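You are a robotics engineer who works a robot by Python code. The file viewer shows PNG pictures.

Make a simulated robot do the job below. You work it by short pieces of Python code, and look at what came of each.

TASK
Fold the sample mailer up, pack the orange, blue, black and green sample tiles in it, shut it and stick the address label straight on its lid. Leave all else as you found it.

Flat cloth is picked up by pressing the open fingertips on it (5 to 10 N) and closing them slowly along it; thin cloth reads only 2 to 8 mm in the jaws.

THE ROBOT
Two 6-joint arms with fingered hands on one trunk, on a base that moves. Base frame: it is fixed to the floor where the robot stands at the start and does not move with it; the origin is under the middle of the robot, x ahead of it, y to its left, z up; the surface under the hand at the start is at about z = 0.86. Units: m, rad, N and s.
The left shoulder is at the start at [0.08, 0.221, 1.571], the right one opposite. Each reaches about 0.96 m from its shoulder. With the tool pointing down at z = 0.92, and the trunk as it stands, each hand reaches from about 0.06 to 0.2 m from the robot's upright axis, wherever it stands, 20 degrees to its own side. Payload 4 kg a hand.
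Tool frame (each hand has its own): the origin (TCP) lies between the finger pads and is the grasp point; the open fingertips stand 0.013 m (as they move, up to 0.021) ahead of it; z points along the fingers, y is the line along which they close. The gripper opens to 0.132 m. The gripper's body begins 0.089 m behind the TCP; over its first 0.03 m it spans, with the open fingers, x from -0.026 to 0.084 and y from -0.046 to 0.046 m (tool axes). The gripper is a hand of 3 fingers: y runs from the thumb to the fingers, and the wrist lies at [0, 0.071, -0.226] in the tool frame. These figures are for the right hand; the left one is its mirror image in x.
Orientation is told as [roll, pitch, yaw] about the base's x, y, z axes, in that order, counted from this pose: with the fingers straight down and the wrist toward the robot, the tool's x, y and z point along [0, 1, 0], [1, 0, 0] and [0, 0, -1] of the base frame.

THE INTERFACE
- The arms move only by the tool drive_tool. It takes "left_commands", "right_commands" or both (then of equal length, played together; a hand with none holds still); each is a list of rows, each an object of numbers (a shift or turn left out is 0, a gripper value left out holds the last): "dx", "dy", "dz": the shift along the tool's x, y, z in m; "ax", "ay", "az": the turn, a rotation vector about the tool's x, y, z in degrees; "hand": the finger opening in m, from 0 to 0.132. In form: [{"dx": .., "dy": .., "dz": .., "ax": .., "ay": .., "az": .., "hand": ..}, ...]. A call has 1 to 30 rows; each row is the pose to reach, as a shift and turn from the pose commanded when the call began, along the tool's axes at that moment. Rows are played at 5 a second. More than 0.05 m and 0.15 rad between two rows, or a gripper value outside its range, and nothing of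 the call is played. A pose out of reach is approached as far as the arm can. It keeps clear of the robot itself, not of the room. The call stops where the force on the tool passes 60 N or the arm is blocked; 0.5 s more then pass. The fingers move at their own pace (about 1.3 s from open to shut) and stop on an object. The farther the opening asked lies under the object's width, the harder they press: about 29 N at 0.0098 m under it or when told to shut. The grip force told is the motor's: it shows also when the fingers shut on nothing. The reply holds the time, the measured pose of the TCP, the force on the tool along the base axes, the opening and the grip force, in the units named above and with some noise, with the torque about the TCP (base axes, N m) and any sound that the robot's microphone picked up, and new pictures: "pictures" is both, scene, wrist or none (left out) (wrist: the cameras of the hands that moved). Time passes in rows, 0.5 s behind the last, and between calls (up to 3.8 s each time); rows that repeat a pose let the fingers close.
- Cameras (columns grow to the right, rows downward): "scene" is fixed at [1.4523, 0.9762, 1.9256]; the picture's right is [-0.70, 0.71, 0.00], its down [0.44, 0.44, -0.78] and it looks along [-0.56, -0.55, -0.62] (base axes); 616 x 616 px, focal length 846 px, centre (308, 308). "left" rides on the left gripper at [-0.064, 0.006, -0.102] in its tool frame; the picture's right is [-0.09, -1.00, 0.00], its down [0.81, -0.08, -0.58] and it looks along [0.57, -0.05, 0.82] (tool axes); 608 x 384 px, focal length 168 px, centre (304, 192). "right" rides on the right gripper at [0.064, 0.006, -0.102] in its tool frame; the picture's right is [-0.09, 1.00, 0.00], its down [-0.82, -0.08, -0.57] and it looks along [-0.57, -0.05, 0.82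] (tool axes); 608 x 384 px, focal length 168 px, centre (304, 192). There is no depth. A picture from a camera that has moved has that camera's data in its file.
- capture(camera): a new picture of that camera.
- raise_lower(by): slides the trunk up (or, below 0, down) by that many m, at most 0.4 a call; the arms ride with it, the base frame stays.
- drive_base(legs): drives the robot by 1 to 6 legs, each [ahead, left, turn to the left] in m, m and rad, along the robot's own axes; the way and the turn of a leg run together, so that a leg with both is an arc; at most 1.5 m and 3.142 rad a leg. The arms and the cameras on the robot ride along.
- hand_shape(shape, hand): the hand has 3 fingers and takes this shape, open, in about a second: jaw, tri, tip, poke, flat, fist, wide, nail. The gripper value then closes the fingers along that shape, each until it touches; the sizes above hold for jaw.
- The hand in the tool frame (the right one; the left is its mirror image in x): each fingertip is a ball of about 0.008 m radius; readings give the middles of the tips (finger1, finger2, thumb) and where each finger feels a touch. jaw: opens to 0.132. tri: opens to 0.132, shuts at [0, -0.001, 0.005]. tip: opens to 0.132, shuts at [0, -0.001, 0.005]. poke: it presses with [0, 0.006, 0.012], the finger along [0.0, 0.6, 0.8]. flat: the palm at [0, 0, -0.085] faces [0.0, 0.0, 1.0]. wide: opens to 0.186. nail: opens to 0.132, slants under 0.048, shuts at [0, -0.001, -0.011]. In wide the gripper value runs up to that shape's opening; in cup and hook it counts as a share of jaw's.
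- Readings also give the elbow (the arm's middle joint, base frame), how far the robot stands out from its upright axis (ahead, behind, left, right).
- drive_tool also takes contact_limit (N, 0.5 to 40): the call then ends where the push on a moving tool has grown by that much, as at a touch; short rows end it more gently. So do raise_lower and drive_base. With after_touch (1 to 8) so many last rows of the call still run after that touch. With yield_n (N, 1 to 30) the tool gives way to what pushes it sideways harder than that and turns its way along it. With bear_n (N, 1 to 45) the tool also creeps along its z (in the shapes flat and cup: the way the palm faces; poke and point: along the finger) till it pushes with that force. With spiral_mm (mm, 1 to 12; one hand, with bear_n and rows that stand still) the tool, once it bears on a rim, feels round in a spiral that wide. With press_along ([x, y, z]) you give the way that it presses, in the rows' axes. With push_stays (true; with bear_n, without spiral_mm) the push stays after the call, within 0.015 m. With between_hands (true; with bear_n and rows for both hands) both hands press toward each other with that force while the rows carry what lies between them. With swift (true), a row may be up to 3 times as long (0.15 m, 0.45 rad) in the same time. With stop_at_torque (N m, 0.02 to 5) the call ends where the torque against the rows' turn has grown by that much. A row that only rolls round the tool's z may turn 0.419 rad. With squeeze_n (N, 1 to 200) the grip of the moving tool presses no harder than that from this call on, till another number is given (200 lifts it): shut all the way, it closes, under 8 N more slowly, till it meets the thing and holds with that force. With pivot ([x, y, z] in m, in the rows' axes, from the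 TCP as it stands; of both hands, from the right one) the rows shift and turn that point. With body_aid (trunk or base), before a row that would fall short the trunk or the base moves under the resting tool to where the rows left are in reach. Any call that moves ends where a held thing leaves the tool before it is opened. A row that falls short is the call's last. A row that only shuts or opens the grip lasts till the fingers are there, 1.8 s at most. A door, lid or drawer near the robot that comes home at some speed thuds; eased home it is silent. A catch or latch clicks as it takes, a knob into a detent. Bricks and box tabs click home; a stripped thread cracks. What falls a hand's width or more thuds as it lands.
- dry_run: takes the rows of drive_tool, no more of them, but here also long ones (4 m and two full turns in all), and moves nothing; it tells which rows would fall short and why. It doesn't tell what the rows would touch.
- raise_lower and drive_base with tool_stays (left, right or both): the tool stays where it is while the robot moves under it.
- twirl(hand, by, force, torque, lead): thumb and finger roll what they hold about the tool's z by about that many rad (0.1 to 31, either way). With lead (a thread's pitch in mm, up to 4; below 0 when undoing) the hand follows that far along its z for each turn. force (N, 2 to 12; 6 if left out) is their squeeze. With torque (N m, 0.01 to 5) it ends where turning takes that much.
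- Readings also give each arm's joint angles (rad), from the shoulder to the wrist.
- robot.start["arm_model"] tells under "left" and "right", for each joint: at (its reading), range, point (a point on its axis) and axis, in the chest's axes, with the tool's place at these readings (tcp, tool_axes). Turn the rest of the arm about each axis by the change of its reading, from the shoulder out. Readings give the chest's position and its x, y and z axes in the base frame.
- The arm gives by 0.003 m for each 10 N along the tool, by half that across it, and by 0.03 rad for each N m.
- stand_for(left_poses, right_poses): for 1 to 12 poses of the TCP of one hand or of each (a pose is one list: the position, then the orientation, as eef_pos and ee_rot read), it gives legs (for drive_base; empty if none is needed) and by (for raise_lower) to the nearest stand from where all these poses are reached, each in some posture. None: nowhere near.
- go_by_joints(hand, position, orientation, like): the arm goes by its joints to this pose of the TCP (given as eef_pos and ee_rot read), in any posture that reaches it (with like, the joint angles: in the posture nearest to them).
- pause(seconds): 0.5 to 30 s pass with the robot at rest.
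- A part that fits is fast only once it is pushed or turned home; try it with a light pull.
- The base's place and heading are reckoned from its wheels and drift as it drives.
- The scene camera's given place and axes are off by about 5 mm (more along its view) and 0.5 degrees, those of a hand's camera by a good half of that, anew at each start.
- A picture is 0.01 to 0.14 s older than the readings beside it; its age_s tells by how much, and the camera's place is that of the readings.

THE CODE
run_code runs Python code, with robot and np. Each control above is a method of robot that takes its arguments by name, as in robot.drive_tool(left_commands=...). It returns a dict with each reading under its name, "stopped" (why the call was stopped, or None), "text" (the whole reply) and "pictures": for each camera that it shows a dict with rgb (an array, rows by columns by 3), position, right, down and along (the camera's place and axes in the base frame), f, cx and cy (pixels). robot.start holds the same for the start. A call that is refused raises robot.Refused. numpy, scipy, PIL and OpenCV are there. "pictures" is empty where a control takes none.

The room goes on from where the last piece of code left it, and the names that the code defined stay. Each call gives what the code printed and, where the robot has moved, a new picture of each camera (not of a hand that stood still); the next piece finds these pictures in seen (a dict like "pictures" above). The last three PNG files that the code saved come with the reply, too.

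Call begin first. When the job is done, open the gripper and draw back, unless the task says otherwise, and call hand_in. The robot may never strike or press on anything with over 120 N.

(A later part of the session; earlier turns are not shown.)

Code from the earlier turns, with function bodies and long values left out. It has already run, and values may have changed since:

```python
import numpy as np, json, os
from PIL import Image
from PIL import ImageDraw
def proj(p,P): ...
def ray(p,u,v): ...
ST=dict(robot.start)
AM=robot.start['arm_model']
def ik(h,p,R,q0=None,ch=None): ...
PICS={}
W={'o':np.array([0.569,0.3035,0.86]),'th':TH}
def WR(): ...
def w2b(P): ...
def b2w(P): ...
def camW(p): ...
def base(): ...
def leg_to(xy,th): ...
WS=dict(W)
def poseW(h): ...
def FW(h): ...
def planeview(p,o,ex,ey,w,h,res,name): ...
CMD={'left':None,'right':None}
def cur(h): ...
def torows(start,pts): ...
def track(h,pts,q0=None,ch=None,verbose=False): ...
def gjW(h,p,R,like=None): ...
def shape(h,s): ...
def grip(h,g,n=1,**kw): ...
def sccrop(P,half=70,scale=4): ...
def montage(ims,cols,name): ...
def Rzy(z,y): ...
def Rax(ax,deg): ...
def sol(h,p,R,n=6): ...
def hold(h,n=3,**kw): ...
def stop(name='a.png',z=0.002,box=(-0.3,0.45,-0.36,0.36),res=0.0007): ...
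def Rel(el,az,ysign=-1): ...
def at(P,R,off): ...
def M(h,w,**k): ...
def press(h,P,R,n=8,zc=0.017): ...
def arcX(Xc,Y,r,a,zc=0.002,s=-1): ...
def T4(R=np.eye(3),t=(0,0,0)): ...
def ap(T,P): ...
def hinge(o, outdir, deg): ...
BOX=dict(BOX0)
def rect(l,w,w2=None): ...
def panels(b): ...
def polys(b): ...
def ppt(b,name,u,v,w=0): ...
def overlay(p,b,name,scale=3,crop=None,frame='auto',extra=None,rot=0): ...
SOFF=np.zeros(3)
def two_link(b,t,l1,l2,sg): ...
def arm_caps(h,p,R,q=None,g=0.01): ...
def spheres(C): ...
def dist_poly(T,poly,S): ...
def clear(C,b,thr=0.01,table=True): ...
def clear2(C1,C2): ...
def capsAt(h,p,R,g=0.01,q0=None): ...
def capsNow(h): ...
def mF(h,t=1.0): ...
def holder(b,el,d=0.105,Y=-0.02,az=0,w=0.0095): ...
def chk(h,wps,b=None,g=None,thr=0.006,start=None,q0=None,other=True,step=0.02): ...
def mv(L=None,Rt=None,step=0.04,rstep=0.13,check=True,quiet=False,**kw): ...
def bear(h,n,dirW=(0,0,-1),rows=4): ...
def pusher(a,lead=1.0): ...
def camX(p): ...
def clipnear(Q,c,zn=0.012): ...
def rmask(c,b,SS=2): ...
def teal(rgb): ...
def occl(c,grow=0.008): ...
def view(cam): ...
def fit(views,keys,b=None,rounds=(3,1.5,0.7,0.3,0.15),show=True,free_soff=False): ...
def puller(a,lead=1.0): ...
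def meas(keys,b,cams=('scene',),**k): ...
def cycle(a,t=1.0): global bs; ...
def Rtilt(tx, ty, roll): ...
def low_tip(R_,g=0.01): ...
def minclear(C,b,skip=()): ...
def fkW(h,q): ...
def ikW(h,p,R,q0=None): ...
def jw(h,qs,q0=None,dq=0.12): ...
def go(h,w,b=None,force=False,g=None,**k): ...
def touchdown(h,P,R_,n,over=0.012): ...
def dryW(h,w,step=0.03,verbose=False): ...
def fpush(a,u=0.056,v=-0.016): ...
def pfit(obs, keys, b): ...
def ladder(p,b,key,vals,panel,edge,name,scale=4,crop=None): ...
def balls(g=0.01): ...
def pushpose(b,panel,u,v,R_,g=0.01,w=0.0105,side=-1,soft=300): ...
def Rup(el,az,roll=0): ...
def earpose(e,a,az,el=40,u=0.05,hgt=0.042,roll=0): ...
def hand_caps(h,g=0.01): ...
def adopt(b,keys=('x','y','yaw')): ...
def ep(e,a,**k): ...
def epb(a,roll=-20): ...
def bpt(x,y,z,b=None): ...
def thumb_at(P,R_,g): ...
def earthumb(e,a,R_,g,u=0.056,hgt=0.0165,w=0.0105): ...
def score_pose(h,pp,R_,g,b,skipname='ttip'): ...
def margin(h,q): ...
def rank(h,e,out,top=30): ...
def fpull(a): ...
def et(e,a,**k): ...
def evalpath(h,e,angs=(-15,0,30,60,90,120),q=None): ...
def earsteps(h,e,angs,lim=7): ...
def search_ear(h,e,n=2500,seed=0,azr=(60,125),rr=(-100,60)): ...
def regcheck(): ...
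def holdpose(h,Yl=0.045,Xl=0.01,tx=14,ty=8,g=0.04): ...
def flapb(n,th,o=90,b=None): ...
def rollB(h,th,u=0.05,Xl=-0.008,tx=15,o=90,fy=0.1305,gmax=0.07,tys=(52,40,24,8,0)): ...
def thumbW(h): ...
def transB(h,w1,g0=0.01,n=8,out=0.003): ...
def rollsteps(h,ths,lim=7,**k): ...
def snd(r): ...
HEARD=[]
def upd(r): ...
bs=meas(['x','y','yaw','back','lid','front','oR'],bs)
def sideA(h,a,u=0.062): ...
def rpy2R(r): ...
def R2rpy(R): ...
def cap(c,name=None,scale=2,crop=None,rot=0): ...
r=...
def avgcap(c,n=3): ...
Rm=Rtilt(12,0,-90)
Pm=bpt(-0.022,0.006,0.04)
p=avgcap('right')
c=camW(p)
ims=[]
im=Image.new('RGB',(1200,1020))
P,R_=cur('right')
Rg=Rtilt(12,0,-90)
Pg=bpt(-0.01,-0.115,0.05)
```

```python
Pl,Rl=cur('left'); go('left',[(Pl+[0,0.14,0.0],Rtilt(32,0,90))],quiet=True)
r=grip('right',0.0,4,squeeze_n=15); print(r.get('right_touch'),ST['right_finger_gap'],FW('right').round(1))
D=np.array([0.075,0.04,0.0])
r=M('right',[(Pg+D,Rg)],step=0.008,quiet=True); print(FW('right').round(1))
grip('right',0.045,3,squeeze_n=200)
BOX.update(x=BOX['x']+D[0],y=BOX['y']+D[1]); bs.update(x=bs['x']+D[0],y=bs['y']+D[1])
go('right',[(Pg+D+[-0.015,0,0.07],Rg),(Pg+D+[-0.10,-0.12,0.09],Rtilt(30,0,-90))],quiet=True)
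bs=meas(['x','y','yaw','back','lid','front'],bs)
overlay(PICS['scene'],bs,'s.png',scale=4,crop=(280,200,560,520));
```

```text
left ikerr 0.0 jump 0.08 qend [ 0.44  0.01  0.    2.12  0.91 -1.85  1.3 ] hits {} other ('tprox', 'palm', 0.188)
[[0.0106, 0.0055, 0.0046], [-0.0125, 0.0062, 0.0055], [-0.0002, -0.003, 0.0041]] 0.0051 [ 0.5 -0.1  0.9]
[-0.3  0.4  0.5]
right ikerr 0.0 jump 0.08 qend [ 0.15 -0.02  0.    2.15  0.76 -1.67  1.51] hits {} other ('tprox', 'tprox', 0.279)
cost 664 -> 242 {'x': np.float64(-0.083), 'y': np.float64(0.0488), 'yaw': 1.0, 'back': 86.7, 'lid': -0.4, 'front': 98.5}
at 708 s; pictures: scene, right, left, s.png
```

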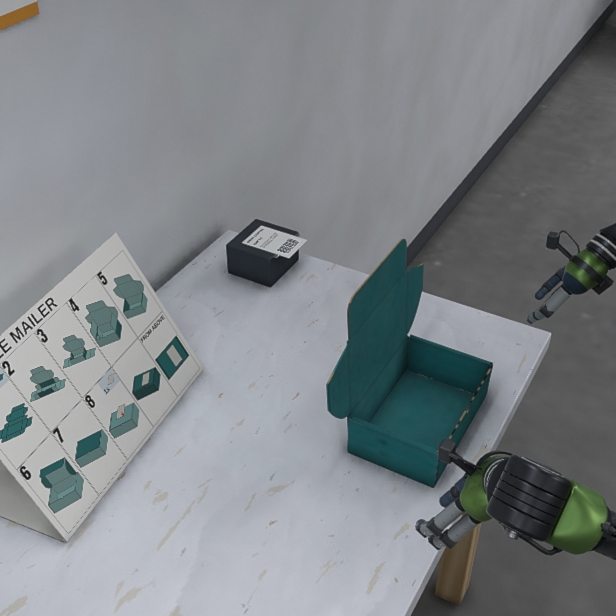

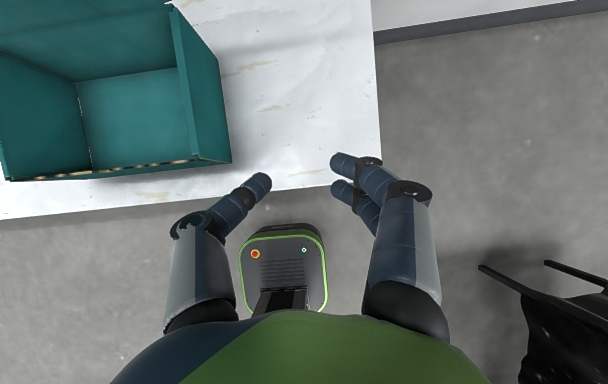

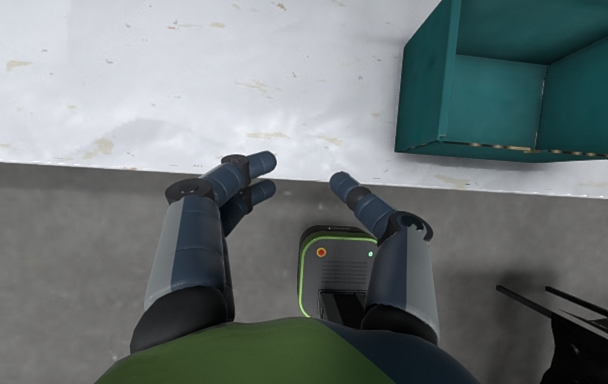

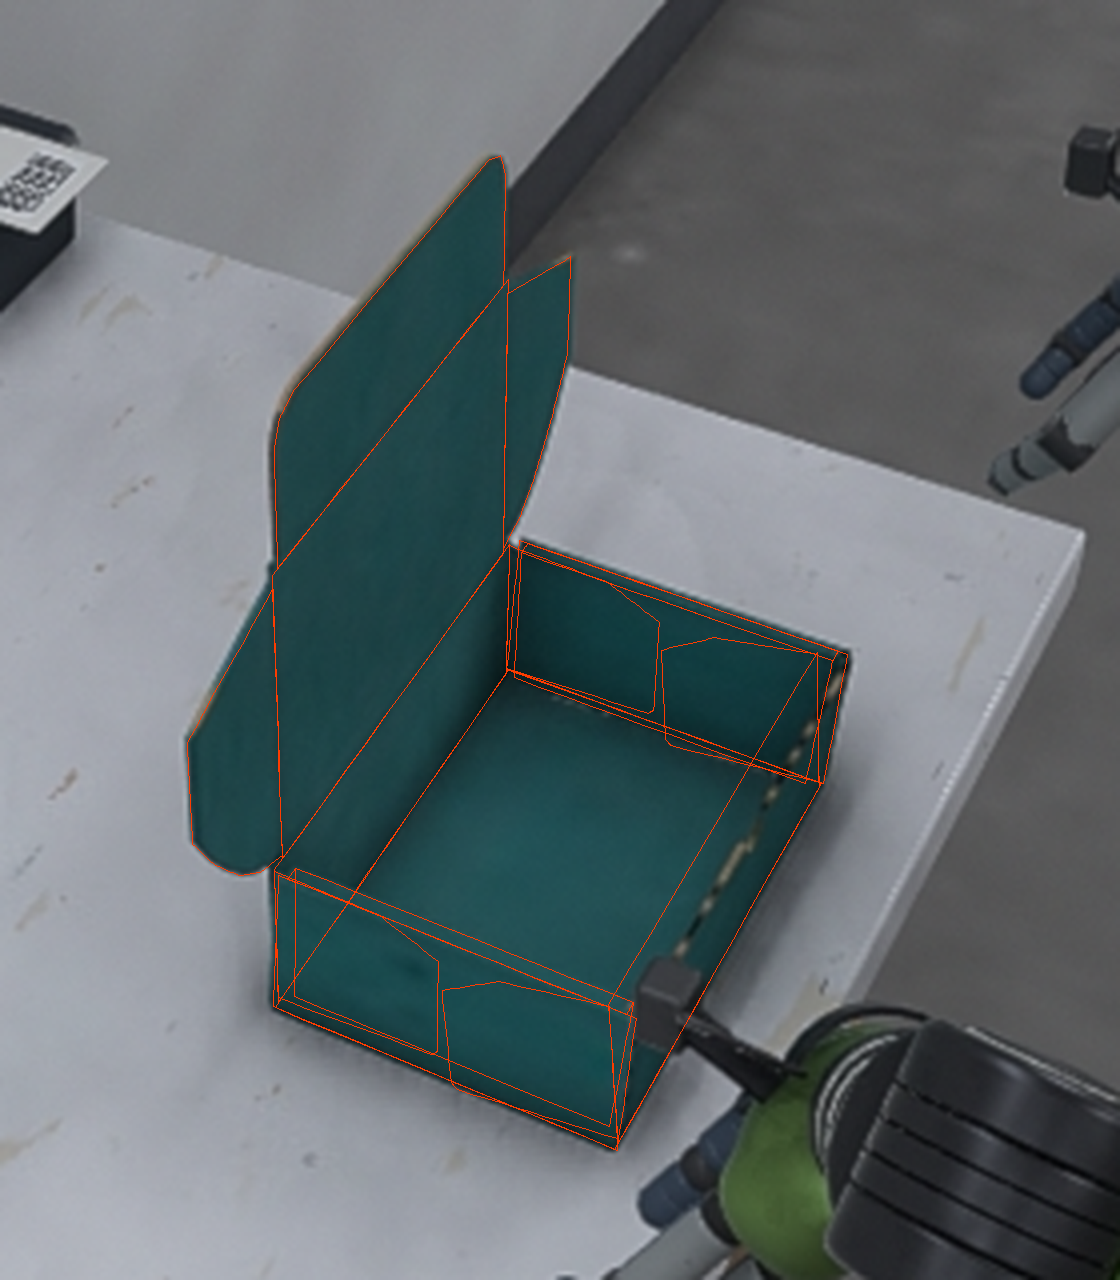

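```python
bs['front']=90; BOX.update(x=-0.088,y=0.0515,yaw=1.3)
print(W,WS,SOFF,base())
go('left',[(np.array([-0.16,0.62,0.2]),Rel(40,50,1))],quiet=True)
cap('left','l.png');
```

```text
{'o': array([0.56462994, 0.30445004, 0.86      ]), 'th': np.float64(-1.3081242743697499)} {'o': array([0.568012  , 0.30737606, 0.86      ]), 'th': np.float64(-1.3212142437597074)} [0. 0. 0.] (array([0.3838, 1.014 ]), -1.292)
left ikerr 0.0 jump 0.05 qend [ 0.72  0.26  0.    1.82  0.64 -1.23  1.43] hits {} other ('elbow', 'elbow', 0.316)
at 710 s; pictures: scene, left, l.png
```

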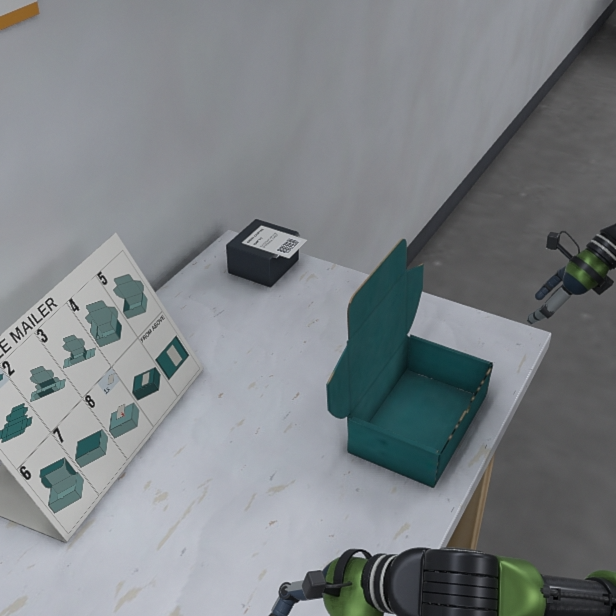

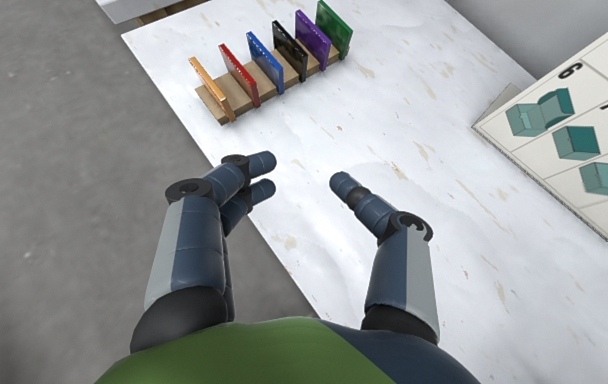

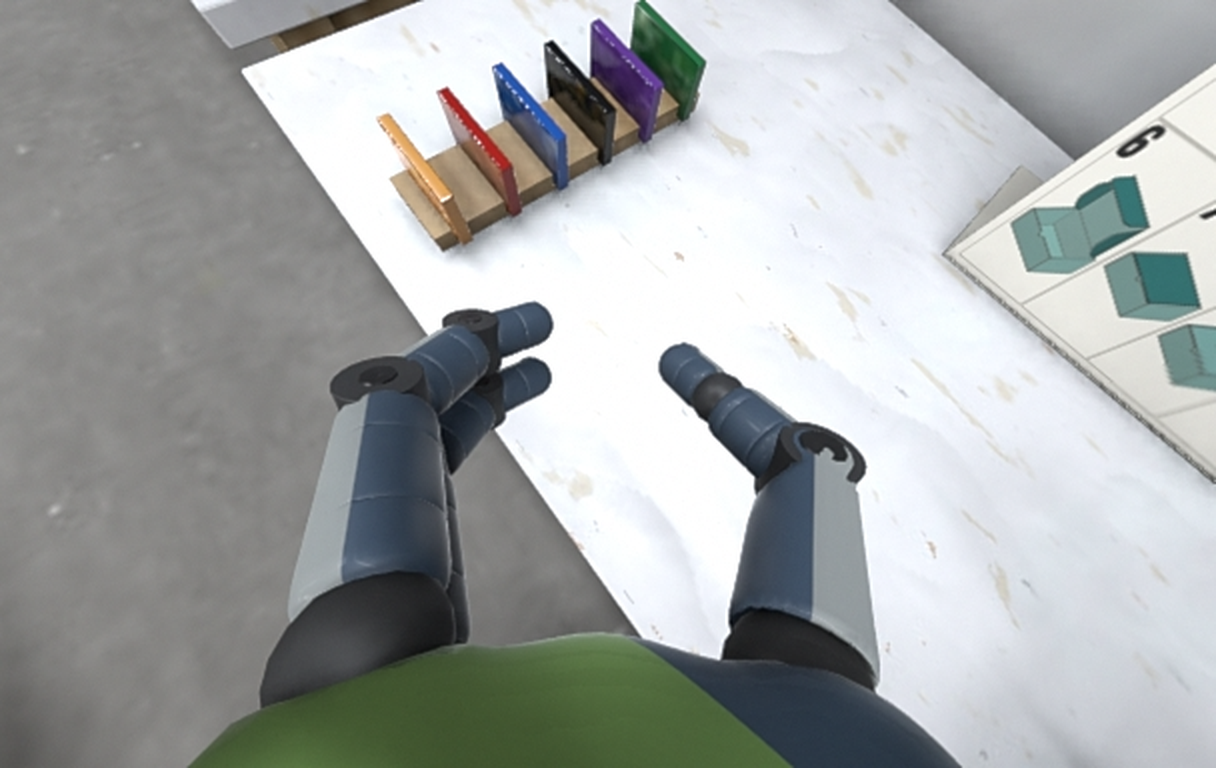

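```python
TV=[camW(PICS['left'])]
go('left',[(np.array([-0.06,0.72,0.10]),Rel(45,70,1))],quiet=True)
p=avgcap('left'); TV.append(camW(p)); overlay(p,None,'l1.png',scale=3,crop=(100,0,500,260))
go('left',[(np.array([-0.16,0.72,0.15]),Rel(50,50,1)),(np.array([-0.21,0.82,0.14]),Rel(58,20,1))],quiet=True)
p=avgcap('left'); TV.append(camW(p)); overlay(p,None,'l2.png',scale=3,crop=(100,0,500,260));
```

```text
left ikerr 0.0 jump 0.14 qend [ 0.64  0.65  0.    0.95  0.42 -0.67  1.64] hits {} other ('upper', 'upper', 0.322)
left ikerr 0.0046 jump 0.45 qend [ 1.09  1.15  0.    0.21  0.84 -1.56  0.51] hits {} other ('upper', 'upper', 0.322)
Traceback (most recent call last):
  File "code127", line 4, in <module>
    go('left',[(np.array([-0.16,0.72,0.15]),Rel(50,50,1)),(np.array([-0.21,0.82,0.14]),Rel(58,20,1))],quiet=True)
    ~~^^^^^^^^^^^^^^^^^^^^^^^^^^^^^^^^^^^^^^^^^^^^^^^^^^^^^^^^^^^^^^^^^^^^^^^^^^^^^^^^^^^^^^^^^^^^^^^^^^^^^^^^^^^
  File "code56", line 18, in go
    raise RuntimeError('chk')
RuntimeError: chk
at 713 s; pictures: scene, left, l1.png
```

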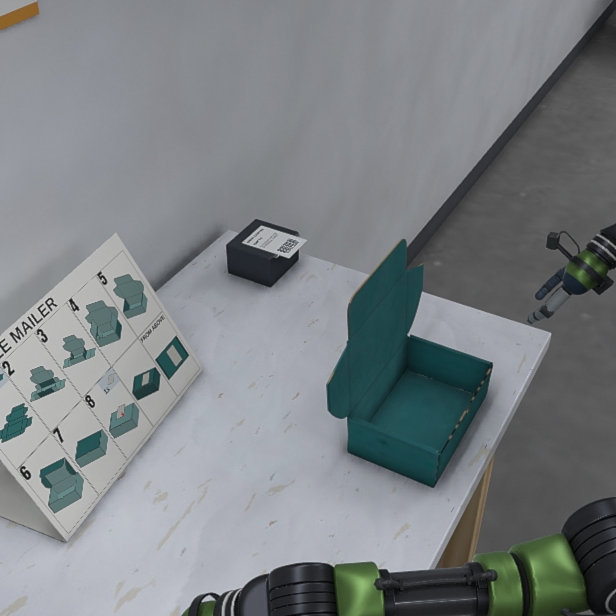

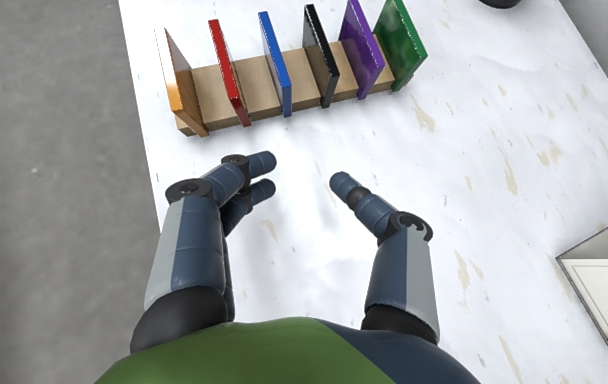

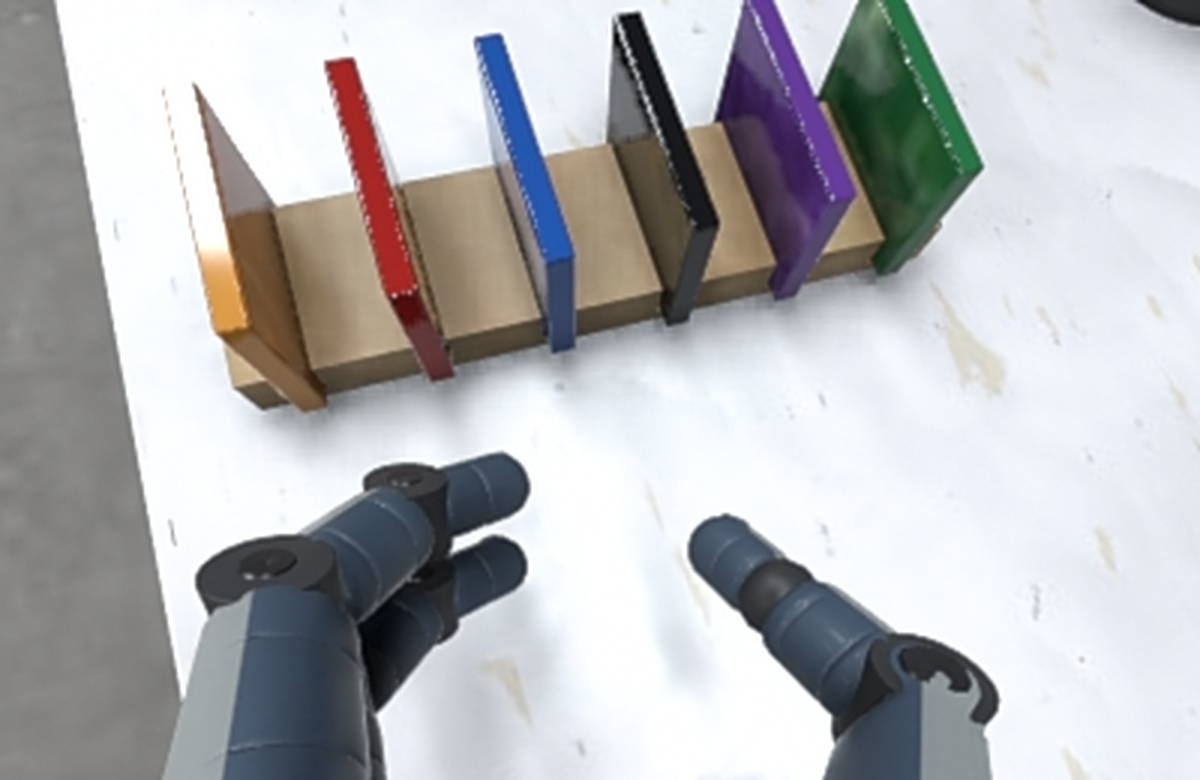

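```python
def tri(cs,uvs):
    A=np.zeros((3,3)); b_=np.zeros(3)
    for c,(u,v) in zip(cs,uvs):
        d=ray(c,u,v); Mx=np.eye(3)-np.outer(d,d); A+=Mx; b_+=Mx@c['position']
    X=np.linalg.solve(A,b_); return X,[float(np.linalg.norm(proj(c,X)-uv)) for c,uv in zip(cs,uvs)]
f1=lambda u,v:(u/2,v/2); f2=lambda u,v:(100+u/3,v/3)
pts={'or_top_near':((446,199),(232,332)),'or_top_far':((384,116),(180,86)),'or_bot_near':((466,243),(315,408)),
'red_top_near':((508,168),(403,293)),'red_top_far':((444,90),(340,60)),'red_bot_near':((516,214),(441,378)),
'bl_top_near':((561,135),(560,259)),'bl_top_far':((498,65),(488,36)),'bl_bot_near':((563,187),(563,349)),
'bk_top_near':((610,110),(707,228)),'bk_top_far':((549,42),(627,14)),'bk_bot_near':((606,163),(677,322)),
'pu_top_near':((658,85),(845,199)),'pu_bot_near':((647,140),(784,297)),'gr_top_near':((700,64),(975,172)),'gr_bot_near':((685,119),(887,273)),
'rack_front_top':((436,238),(233,386)),'rack_front_bot':((444,251),(264,408))}
TP={}
for k,(a,b_) in pts.items():
    X,e=tri(TV[:2],[f1(*a),f2(*b_)]); TP[k]=X; print(k,X.round(4),np.round(e,1))
```

```text
or_top_near [-0.1522  0.8296  0.0604] [0. 0.]
or_top_far [-0.1527  0.9251  0.0625] [0.4 0.7]
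or_bot_near [-0.1534  0.8337  0.0032] [0.2 0.2]
red_top_near [-0.0959  0.829   0.0619] [0.6 0.9]
red_top_far [-0.0976  0.9248  0.0632] [0.6 0.9]
red_bot_near [-0.0973  0.8327  0.0067] [0.1 0.1]
bl_top_near [-0.0425  0.8283  0.0662] [0.5 0.8]
bl_top_far [-0.0435  0.9251  0.0641] [0.4 0.6]
bl_bot_near [-0.0415  0.8325  0.0088] [0.1 0.1]
bk_top_near [0.0131 0.8327 0.0622] [0.5 0.9]
bk_top_far [0.0091 0.9222 0.0668] [0.3 0.4]
bk_bot_near [0.0135 0.8338 0.0085] [0.1 0.1]
pu_top_near [0.0601 0.8254 0.0708] [0.3 0.6]
pu_bot_near [0.0646 0.8307 0.0138] [0.3 0.4]
gr_top_near [0.1018 0.8187 0.0782] [0.7 1.2]
gr_bot_near [0.121  0.8334 0.0113] [0.3 0.5]
rack_front_top [-0.1746  0.8376  0.0222] [0.6 0.8]
rack_front_bot [-0.1747  0.8395  0.0014] [0.5 0.7]
at 713 s; pictures: none, as the robot has not moved
```

```python
print(np.array(AM['left']['range']).round(2))
def qs_at(h,P,R_,d,q0):
    q,e=ik(h,w2b(np.array(P)-d),WR()@R_,q0); return q,e
Rpick=Rzy([0,0,-1],[1,0,0])
qL0=np.array([0.3,0.3,0,1.5,0.5,-1.5,0.3]); qR0=np.array([-0.1,0.2,0,1.6,0.7,-1.5,1.7])
for bx,by in ((-0.62,0.45),(-0.58,0.45),(-0.58,0.52),(-0.58,0.38),(-0.66,0.5)):
    d=np.array([bx+0.732,by-0.01,0]); print('base',bx,by)
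    for nm,h,P,R_,q0 in (('or','left',[-0.152,0.878,0.045],Rpick,qL0),('orup','left',[-0.152,0.878,0.14],Rpick,qL0),('gr','left',[0.122,0.878,0.045],Rpick,qL0),('grup','left',[0.122,0.878,0.14],Rpick,qL0),
                         ('box','right',[-0.10,0.05,0.02],Rtilt(0,0,-90),qR0),('boxup','right',[-0.10,0.05,0.12],Rtilt(0,0,-90),qR0)):
        q,e=qs_at(h,P,R_,d,q0); print('  ',nm,round(e,4),q.round(2))
```

```text
[[-1.87  1.87]
 [-1.15  2.16]
 [ 0.    0.  ]
 [ 0.03  2.57]
 [-2.86  2.86]
 [-2.01  2.01]
 [-3.    3.  ]]
base -0.62 0.45
   or 0.0913 [ 0.43  0.14  0.    1.65 -0.37 -2.01 -0.67]
   orup 0.1346 [ 0.43  0.06  0.    1.97 -0.44 -2.01 -0.78]
   gr 0.065 [ 0.26  1.09  0.    0.21 -0.18 -1.74 -0.26]
   grup 0.0456 [ 0.26  1.22  0.    0.21 -0.19 -1.93 -0.3 ]
   box 0.0076 [ 0.53  0.32  0.    1.43  0.67 -2.01  1.29]
   boxup 0.0521 [ 0.53  0.28  0.    1.73  0.76 -2.01  1.5 ]
base -0.58 0.45
   or 0.0916 [ 0.48  0.02  0.    1.8  -0.4  -2.01 -0.72]
   orup 0.1331 [ 0.48 -0.05  0.    2.09 -0.46 -2.01 -0.83]
   gr 0.0414 [ 0.27  1.08  0.    0.21 -0.19 -1.81 -0.29]
   grup 0.0216 [ 0.27  1.21  0.    0.21 -0.21 -2.   -0.32]
   box 0.0195 [ 0.57  0.2   0.    1.59  0.67 -2.01  1.28]
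   boxup 0.0624 [ 0.56  0.16  0.    1.88  0.75 -2.01  1.48]
base -0.58 0.52
   or 0.1018 [ 0.34 -0.1   0.    1.92 -0.28 -2.01 -0.52]
   orup 0.1427 [ 0.35 -0.18  0.    2.2  -0.32 -2.01 -0.59]
   gr 0.0311 [ 0.18  1.08  0.    0.21 -0.13 -1.86 -0.2 ]
   grup 0.0115 [ 0.18  1.24  0.    0.13 -0.14 -2.01 -0.21]
   box 0.0277 [ 0.68  0.31  0.    1.43  0.62 -2.01  1.15]
   boxup 0.073 [ 0.68  0.25  0.    1.76  0.71 -2.01  1.35]
base -0.58 0.38
   or 0.0771 [ 0.59  0.18  0.    1.62 -0.48 -2.01 -0.87]
   orup 0.1196 [ 0.59  0.11  0.    1.92 -0.57 -2.01 -1.02]
   gr 0.0556 [ 0.36  1.09  0.    0.21 -0.25 -1.74 -0.37]
   grup 0.036 [ 0.36  1.21  0.    0.21 -0.26 -1.93 -0.41]
   box 0.0056 [ 0.44  0.14  0.    1.68  0.71 -2.01  1.41]
   boxup 0.0474 [ 0.43  0.11  0.    1.97  0.78 -2.01  1.62]
base -0.66 0.5
   or 0.0971 [ 0.31  0.19  0.    1.57 -0.28 -2.01 -0.49]
   orup 0.1419 [ 0.31  0.09  0.    1.91 -0.33 -2.01 -0.58]
   gr 0.0818 [ 0.19  1.1   0.    0.21 -0.13 -1.69 -0.19]
   grup 0.0627 [ 0.18  1.22  0.    0.21 -0.14 -1.88 -0.21]
   box 0.0 [ 0.58  0.52  0.    1.14  0.64 -1.99  1.18]
   boxup 0.0452 [ 0.57  0.48  0.    1.44  0.72 -2.01  1.4 ]
at 713 s; pictures: none, as the robot has not moved
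```

```python
b0,t0=base(); B0=b2w(np.array([b0[0],b0[1],0.86])); TH0=np.degrees(t0-W['th']); print(B0,TH0)
def virt(P,R_,st):
    bx,by,th,dz=st; Q=Rax([0,0,1],TH0-th)
    return Q@(np.array(P,float)-[bx,by,dz])+[B0[0],B0[1],0],Q@R_
def qv(h,P,R_,st,q0):
    P2,R2=virt(P,R_,st); q,e=ik(h,w2b(P2),WR()@R2,q0); return q,e
def sc(h,q,e):
    m,el=margin(h,q); return (-1-e if e>1e-3 else min(m,(el-0.35)*0.5))
res=[]
import itertools,time
t_=time.time()
for bx,by,th,dz in itertools.product((-0.56,-0.62),(0.35,0.45,0.55),(0,15),(0,0.07,0.14)):
    st=(bx,by,th,dz)
    sR=min(sc('right',*qv('right',P,Rtilt(3,0,-90),st,qR0)) for P in ([-0.10,0.05,0.02],[-0.10,0.05,0.11]))
    for ys,lean in itertools.product((1,-1),(0,20,40)):
        R_=Rzy([0,np.sin(np.radians(lean)),-np.cos(np.radians(lean))],[ys,0,0]); q0=np.array([0.3,0.3,0,1.5,-0.3,-1.5,-0.3 if ys>0 else 2.6])
        sL=min(sc('left',*qv('left',[x,0.87,z],R_,st,q0)) for x in (-0.152,0.122) for z in (0.045,0.10))
        res.append((round(min(sL,sR),2),round(sL,2),round(sR,2),st,ys,lean))
res.sort(key=lambda r:-r[0]); print(time.time()-t_)
for r_ in res[:12]: print(r_)
res.sort(key=lambda r:-r[1])
for r_ in res[:12]: print(r_)
```

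```text
[-0.73216676  0.00961568  0.        ] 1.0384444281237957
16.180054426193237
(np.float64(0.02), np.float64(0.07), np.float64(0.02), (-0.56, 0.45, 0, 0.14), -1, 0)
(np.float64(0.02), np.float64(0.05), np.float64(0.02), (-0.56, 0.45, 0, 0.14), -1, 20)
(np.float64(-1.0), np.float64(0.1), np.float64(-1.0), (-0.56, 0.35, 0, 0.07), -1, 0)
(np.float64(-1.0), np.float64(0.23), np.float64(-1.0), (-0.56, 0.35, 0, 0.07), -1, 20)
(np.float64(-1.0), np.float64(0.0), np.float64(-1.0), (-0.56, 0.35, 0, 0.07), -1, 40)
(np.float64(-1.0), np.float64(0.12), np.float64(-1.0), (-0.56, 0.55, 0, 0.14), -1, 0)
(np.float64(-1.01), np.float64(-1.01), np.float64(0.13), (-0.56, 0.35, 0, 0.14), -1, 20)
(np.float64(-1.01), np.float64(-1.01), np.float64(0.04), (-0.62, 0.35, 0, 0.07), -1, 20)
(np.float64(-1.01), np.float64(-1.0), np.float64(-1.01), (-0.62, 0.45, 0, 0.07), -1, 0)
(np.float64(-1.01), np.float64(0.04), np.float64(-1.01), (-0.62, 0.45, 0, 0.07), -1, 20)
(np.float64(-1.02), np.float64(-1.02), np.float64(0.13), (-0.56, 0.35, 0, 0.14), -1, 0)
(np.float64(-1.02), np.float64(-1.02), np.float64(-1.02), (-0.56, 0.35, 15, 0.07), -1, 0)
(np.float64(-1.03), np.float64(0.37), np.float64(-1.03), (-0.56, 0.35, 0, 0), -1, 20)
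(np.float64(-1.03), np.float64(0.29), np.float64(-1.03), (-0.56, 0.45, 0, 0.07), -1, 0)
(np.float64(-1.03), np.float64(0.28), np.float64(-1.03), (-0.56, 0.35, 0, 0), -1, 0)
(np.float64(-1.0), np.float64(0.23), np.float64(-1.0), (-0.56, 0.35, 0, 0.07), -1, 20)
(np.float64(-1.06), np.float64(0.23), np.float64(-1.06), (-0.56, 0.45, 0, 0), -1, 0)
(np.float64(-1.04), np.float64(0.22), np.float64(-1.04), (-0.62, 0.45, 0, 0), -1, 0)
(np.float64(-1.03), np.float64(0.21), np.float64(-1.03), (-0.56, 0.35, 0, 0), -1, 40)
(np.float64(-1.07), np.float64(0.21), np.float64(-1.07), (-0.56, 0.45, 15, 0), -1, 0)
(np.float64(-1.06), np.float64(0.19), np.float64(-1.06), (-0.56, 0.45, 0, 0), -1, 20)
(np.float64(-1.05), np.float64(0.18), np.float64(-1.05), (-0.56, 0.35, 15, 0), -1, 20)
(np.float64(-1.02), np.float64(0.15), np.float64(-1.02), (-0.62, 0.35, 0, 0), -1, 20)
(np.float64(-1.03), np.float64(0.14), np.float64(-1.03), (-0.56, 0.45, 0, 0.07), -1, 20)
at 713 s; pictures: none, as the robot has not moved
```

```python
def Rpk(lean): return Rzy([0,np.sin(np.radians(lean)),-np.cos(np.radians(lean))],[-1,0,0])
def Rdown(head,tilt):  # right hand from above; y heading 'head'; leaning away from its camera side
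    R_=Rzy([0,0,-1],[np.cos(np.radians(head)),np.sin(np.radians(head)),0]); return Rax(R_[:,1],tilt)@R_
print(Rdown(-90,6).round(2),Rtilt(6,0,-90).round(2))
for st in ((-0.57,0.35,0,0.07),(-0.57,0.35,0,0.04),(-0.57,0.30,0,0.04),(-0.57,0.40,0,0.07)):
    print(st)
    for lean in (15,25):
        print('  pick',lean,[ (lambda q,e:(round(sc('left',q,e),2),q[3:].round(1).tolist()))(*qv('left',[x,0.872,z],Rpk(lean),st,np.array([0.3,0.3,0,1.5,-0.3,-1.5,2.6]))) for x in (-0.152,0.122) for z in (0.045,0.10)])
    for tl in (6,10): print('  box',tl,[ (lambda q,e:(round(sc('right',q,e),2),q[3:].round(1).tolist()))(*qv('right',P,Rtilt(tl,0,-90),st,qR0)) for P in ([-0.095,0.05,0.02],[-0.10,0.05,0.10])])
st=(-0.57,0.35,0,0.07)
for a in (0,-20,-40,-60):
  for Ph in ([-0.05,0.38,0.09],[0.02,0.38,0.09]):
    for ysg in (1,-1):
        Rl=Rzy([np.cos(np.radians(a)),np.sin(np.radians(a)),0],[0,0,ysg]); q,e=qv('left',Ph,Rl,st,np.array([0.3,0.0,0,1.5,0.3 if ysg>0 else 1.5,-0.8,0 if ysg>0 else 1.5])); 
        q2,e2=qv('right',Ph,Rdown(a-90,6),st,qR0)
        print(a,Ph,ysg,round(e,3),q.round(2),'| R',round(e2,3),q2.round(2))
```

```text
[[ 0.99  0.    0.1 ]
 [ 0.   -1.    0.  ]
 [ 0.1  -0.   -0.99]] [[ 0.99  0.    0.1 ]
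 [ 0.   -1.   -0.  ]
 [ 0.1   0.   -0.99]]
(-0.57, 0.35, 0, 0.07)
  pick 15 [(np.float64(0.7), [1.8, 0.3, -1.0, 2.2]), (np.float64(0.71), [1.9, 0.3, -1.2, 2.3]), (np.float64(0.17), [0.7, 0.1, -0.6, 2.5]), (np.float64(0.3), [0.9, 0.1, -0.9, 2.6])]
  pick 25 [(np.float64(0.71), [1.8, 0.2, -0.9, 2.3]), (np.float64(0.71), [1.9, 0.2, -1.0, 2.3]), (np.float64(0.2), [0.7, -0.1, -0.6, 2.7]), (np.float64(0.32), [1.0, -0.1, -0.8, 2.7])]
  box 6 [(np.float64(0.22), [1.6, 0.7, -1.8, 1.3]), (np.float64(0.04), [1.8, 0.7, -2.0, 1.4])]
  box 10 [(np.float64(0.26), [1.6, 0.7, -1.7, 1.2]), (np.float64(0.09), [1.9, 0.8, -1.9, 1.4])]
(-0.57, 0.35, 0, 0.04)
  pick 15 [(np.float64(0.74), [1.8, 0.3, -1.1, 2.3]), (np.float64(0.68), [2.0, 0.3, -1.3, 2.3]), (np.float64(0.25), [0.8, 0.1, -0.8, 2.6]), (np.float64(0.35), [1.0, 0.1, -0.9, 2.6])]
  pick 25 [(np.float64(0.72), [1.9, 0.2, -1.0, 2.3]), (np.float64(0.69), [2.0, 0.2, -1.1, 2.3]), (np.float64(0.27), [0.9, -0.1, -0.7, 2.7]), (np.float64(0.36), [1.1, -0.1, -0.9, 2.6])]
  box 6 [(np.float64(0.15), [1.7, 0.7, -1.9, 1.3]), (np.float64(-1.0), [1.9, 0.8, -2.0, 1.5])]
  box 10 [(np.float64(0.2), [1.7, 0.7, -1.8, 1.3]), (np.float64(0.02), [1.9, 0.8, -2.0, 1.4])]
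(-0.57, 0.3, 0, 0.04)
  pick 15 [(np.float64(0.69), [1.7, 0.4, -1.1, 2.2]), (np.float64(0.71), [1.9, 0.4, -1.3, 2.2]), (np.float64(0.15), [0.6, 0.2, -0.7, 2.4]), (np.float64(0.27), [0.9, 0.2, -0.9, 2.5])]
  pick 25 [(np.float64(0.71), [1.8, 0.3, -1.0, 2.2]), (np.float64(0.78), [1.9, 0.2, -1.1, 2.2]), (np.float64(0.19), [0.7, -0.0, -0.6, 2.6]), (np.float64(0.31), [1.0, -0.0, -0.8, 2.5])]
  box 6 [(np.float64(0.23), [1.7, 0.7, -1.8, 1.4]), (np.float64(0.05), [1.9, 0.8, -2.0, 1.6])]
  box 10 [(np.float64(0.28), [1.8, 0.7, -1.7, 1.4]), (np.float64(0.1), [2.0, 0.8, -1.9, 1.5])]
(-0.57, 0.4, 0, 0.07)
  pick 15 [(np.float64(0.64), [1.8, 0.3, -1.0, 2.4]), (np.float64(0.6), [2.0, 0.2, -1.2, 2.4]), (np.float64(0.25), [0.9, 0.0, -0.7, 2.7]), (np.float64(0.32), [1.1, 0.0, -0.9, 2.7])]
  pick 25 [(np.float64(0.58), [1.8, 0.1, -0.9, 2.4]), (np.float64(0.56), [2.0, 0.1, -1.0, 2.4]), (np.float64(0.19), [0.9, -0.2, -0.6, 2.8]), (np.float64(0.24), [1.1, -0.2, -0.8, 2.8])]
  box 6 [(np.float64(0.16), [1.5, 0.7, -1.8, 1.2]), (np.float64(-1.0), [1.8, 0.7, -2.0, 1.3])]
  box 10 [(np.float64(0.2), [1.6, 0.7, -1.8, 1.1]), (np.float64(0.02), [1.8, 0.8, -2.0, 1.3])]
0 [-0.05, 0.38, 0.09] 1 0.0 [-0.72 -0.22  0.    1.62 -0.76 -0.82  1.08] | R 0.0 [-0.41  0.21  0.    1.6   0.6  -1.42  1.97]
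0 [-0.05, 0.38, 0.09] -1 0.096 [-0.23 -0.13  0.    1.1   2.86 -1.28  0.01] | R 0.0 [-0.41  0.21  0.    1.6   0.6  -1.42  1.97]
0 [0.02, 0.38, 0.09] 1 0.0 [-0.58 -0.07  0.    1.48 -0.67 -0.74  0.93] | R 0.0 [-0.36  0.39  0.    1.34  0.62 -1.39  1.88]
0 [0.02, 0.38, 0.09] -1 0.091 [-0.21  0.05  0.    0.92  2.86 -1.28  0.01] | R 0.0 [-0.36  0.39  0.    1.34  0.62 -1.39  1.88]
-20 [-0.05, 0.38, 0.09] 1 0.0 [-0.45 -0.3   0.    1.68 -0.16 -0.52  0.21] | R 0.0 [-0.46  0.17  0.    1.65  0.42 -1.25  2.32]
-20 [-0.05, 0.38, 0.09] -1 0.04 [-0.23 -0.11  0.    1.07  2.86 -1.31  0.18] | R 0.0 [-0.46  0.17  0.    1.65  0.42 -1.25  2.32]
-20 [0.02, 0.38, 0.09] 1 0.0 [-0.36 -0.13  0.    1.54 -0.01 -0.53  0.01] | R 0.0 [-0.4   0.34  0.    1.41  0.46 -1.21  2.24]
-20 [0.02, 0.38, 0.09] -1 0.035 [-0.21  0.08  0.    0.86  2.86 -1.33  0.18] | R 0.0 [-0.4   0.34  0.    1.41  0.46 -1.21  2.24]
-40 [-0.05, 0.38, 0.09] 1 0.0 [-0.16 -0.26  0.    1.65  0.65 -0.7  -0.89] | R 0.0 [-0.52  0.15  0.    1.67  0.16 -1.14  2.73]
-40 [-0.05, 0.38, 0.09] -1 0.0 [-0.16 -0.05  0.    0.97  2.74 -1.43  0.43] | R 0.0 [-0.52  0.15  0.    1.67  0.16 -1.14  2.73]
-40 [0.02, 0.38, 0.09] 1 0.0 [-0.13 -0.07  0.    1.48  0.67 -0.73 -0.92] | R 0.0 [-0.45  0.32  0.    1.44  0.22 -1.09  2.64]
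-40 [0.02, 0.38, 0.09] -1 0.0 [-0.13  0.18  0.    0.69  2.71 -1.5   0.43] | R 0.0 [-0.45  0.32  0.    1.44  0.22 -1.09  2.64]
-60 [-0.05, 0.38, 0.09] 1 0.0 [ 0.02 -0.11  0.    1.51  0.87 -1.08 -1.37] | R 0.024 [-0.53  0.15  0.    1.67  0.01 -1.12  3.  ]
-60 [-0.05, 0.38, 0.09] -1 0.0 [ 0.02  0.13  0.    0.75  2.4  -1.69  0.75] | R 0.024 [-0.53  0.15  0.    1.67  0.01 -1.12  3.  ]
-60 [0.02, 0.38, 0.09] 1 0.0 [ 0.02  0.08  0.    1.3   0.87 -1.07 -1.38] | R 0.013 [-0.48  0.32  0.    1.44 -0.   -1.06  3.  ]
-60 [0.02, 0.38, 0.09] -1 0.006 [ 0.02  0.48  0.    0.21  2.37 -1.81  0.61] | R 0.013 [-0.48  0.32  0.    1.44 -0.   -1.06  3.  ]
at 713 s; pictures: none, as the robot has not moved
```

```python
go('left',[(np.array([-0.2,0.48,0.15]),Rel(45,50,1))],quiet=True)
go('right',[(np.array([-0.33,-0.2,0.08]),Rel(45,25,-1))],quiet=True)
r=upd(robot.raise_lower(by=0.07)); CMD['left']=CMD['right']=None
print(poseW('left')[0].round(3),poseW('right')[0].round(3))
def driveW(x,y):
    l=leg_to(w2b(np.array([x,y,0.0])),0); print('leg',np.round(l,3))
    r=upd(robot.drive_base(legs=[l])); CMD['left']=CMD['right']=None
    b_,t_=base(); print(r['stopped'],b2w(np.array([b_[0],b_[1],0.86])).round(3),round(np.degrees(t_-W['th']),2)); return r
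driveW(-0.732,0.33); driveW(-0.575,0.33)
print(poseW('left')[0].round(3),poseW('right')[0].round(3))
overlay(cap('right'),BOX,'r.png',scale=2); cap('left','l.png');
```

```text
left ikerr 0.0 jump 0.11 qend [ 0.51 -0.03  0.    2.08  0.48 -1.16  1.64] hits {} other ('elbow', 'elbow', 0.308)
right ikerr 0.0 jump 0.12 qend [ 0.54 -0.38  0.    2.18  1.04 -1.91  0.63] hits {} other ('elbow', 'elbow', 0.264)
[-0.199  0.478  0.22 ] [-0.331 -0.201  0.148]
leg [0.006 0.32  0.   ]
None [-0.73   0.328  0.   ] 1.32
leg [ 0.155 -0.001  0.   ]
None [-0.576  0.334  0.   ] 0.58
[-0.041  0.804  0.22 ] [-0.175  0.124  0.149]
at 723 s; pictures: scene, right, left, r.png, l.png
```

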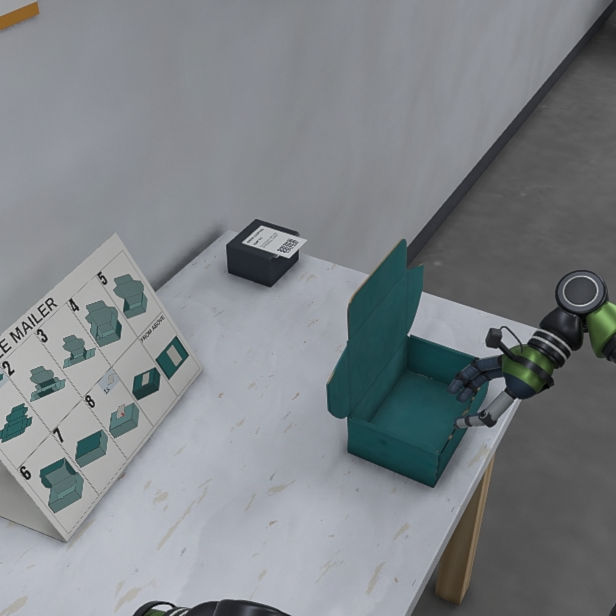

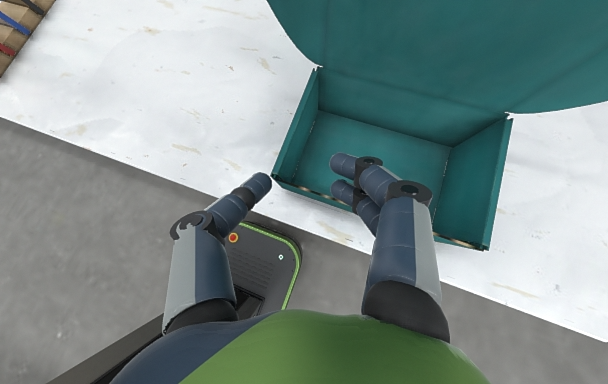

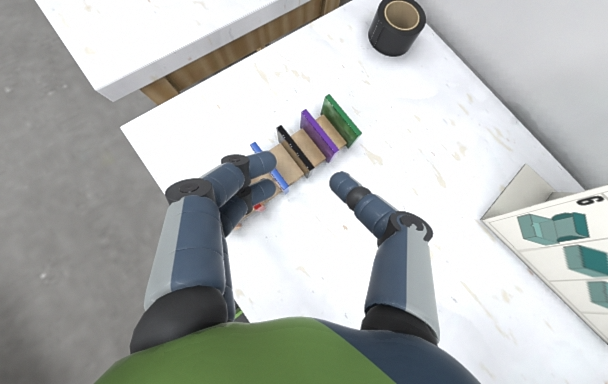

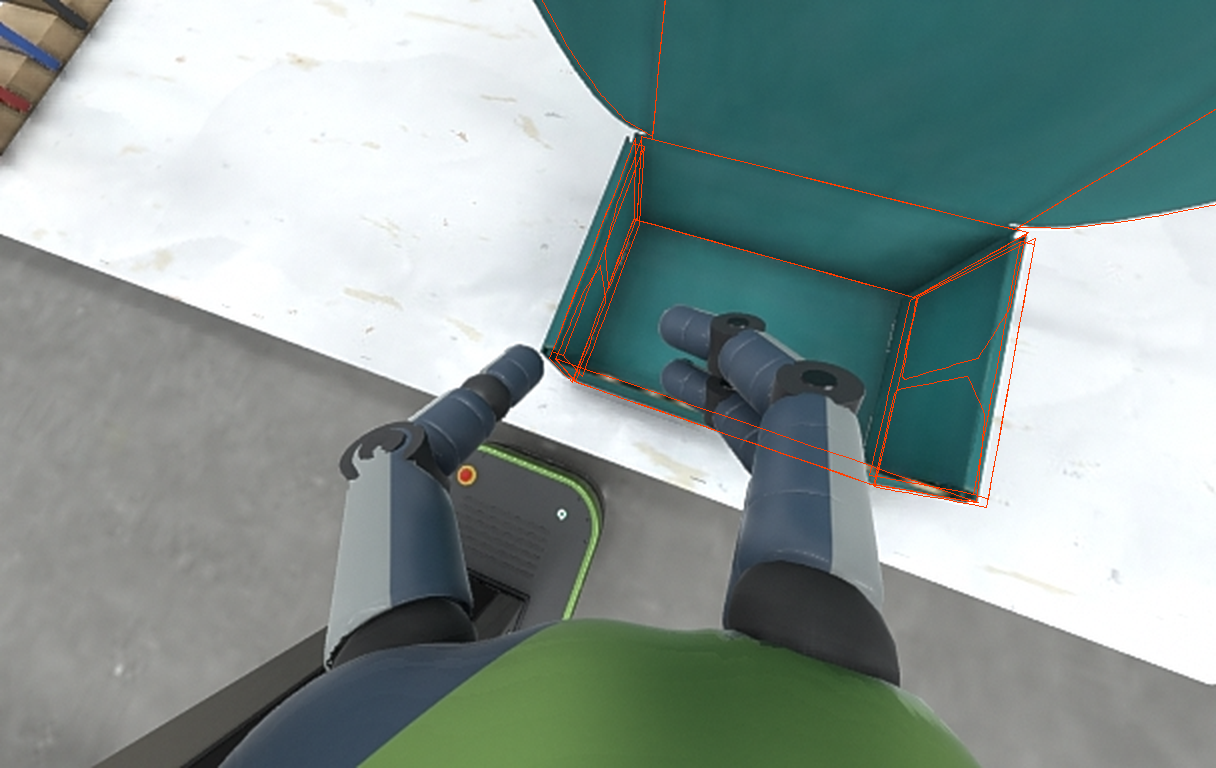

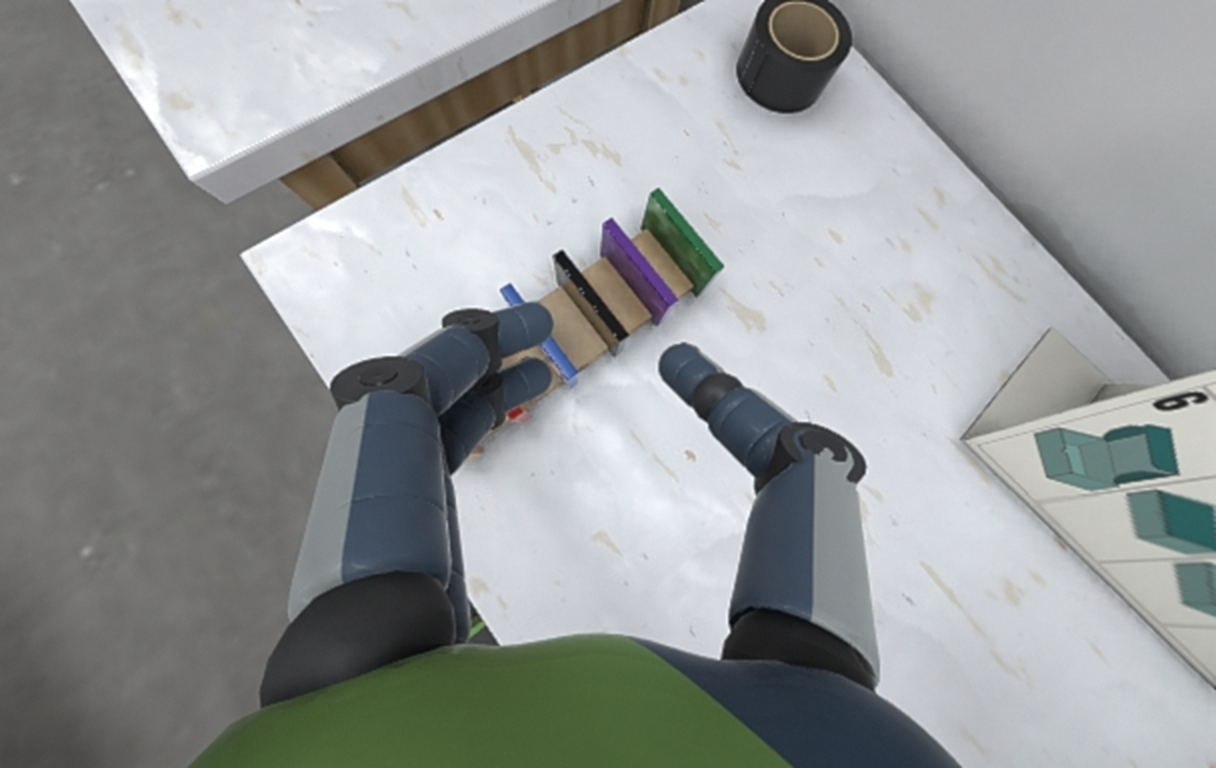

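```python
BOX=fit([view('right')],['x','y','yaw'],BOX)
TX={'orange':-0.152,'red':-0.097,'blue':-0.042,'black':0.013,'purple':0.068,'green':0.123}; TY=0.883
Rp=Rpk(12)
go('left',[(np.array([-0.152,0.85,0.12]),Rp,0.034)],quiet=True)
def tilebox(c,A,d=(0.095,0.06,0.009)):
    return np.array([np.array(c)+A@(np.array([i,j,k])*d)/2 for i in(-1,1) for j in(-1,1) for k in(-1,1)])
def drawboxes(p,boxes,name,scale=3,crop=None,col=(255,0,255)):
    im=overlay(p,None,None,scale,crop); d=ImageDraw.Draw(im); c=camX(p); cr=crop or (0,0)
    for Q in boxes:
        uv=(proj(c,Q)-cr[:2])*scale
        for i in range(8):
            for m in (1,2,4):
                if not i&m: d.line([tuple(uv[i]),tuple(uv[i|m])],fill=col,width=1)
    im.save(name); return im
AT=np.array([[0,1,0],[0,0,-1],[-1,0,0.]]).T
print(np.linalg.det(AT))
p=avgcap('left'); TV=[camW(p)]; PV=[p]
drawboxes(p,[tilebox([x,TY,0.035],AT) for x in TX.values()],'l1.png',crop=(150,20,550,280));
```

```text
cost 1771 -> 338 {'x': -0.0886, 'y': 0.0569, 'yaw': 1.1}
left ikerr 0.0 jump 0.1 qend [ 0.71  0.    0.    1.92  0.33 -1.28  2.35] hits {} other ('elbow', 'elbow', 0.261)
1.0
at 725 s; pictures: scene, left, l1.png
```

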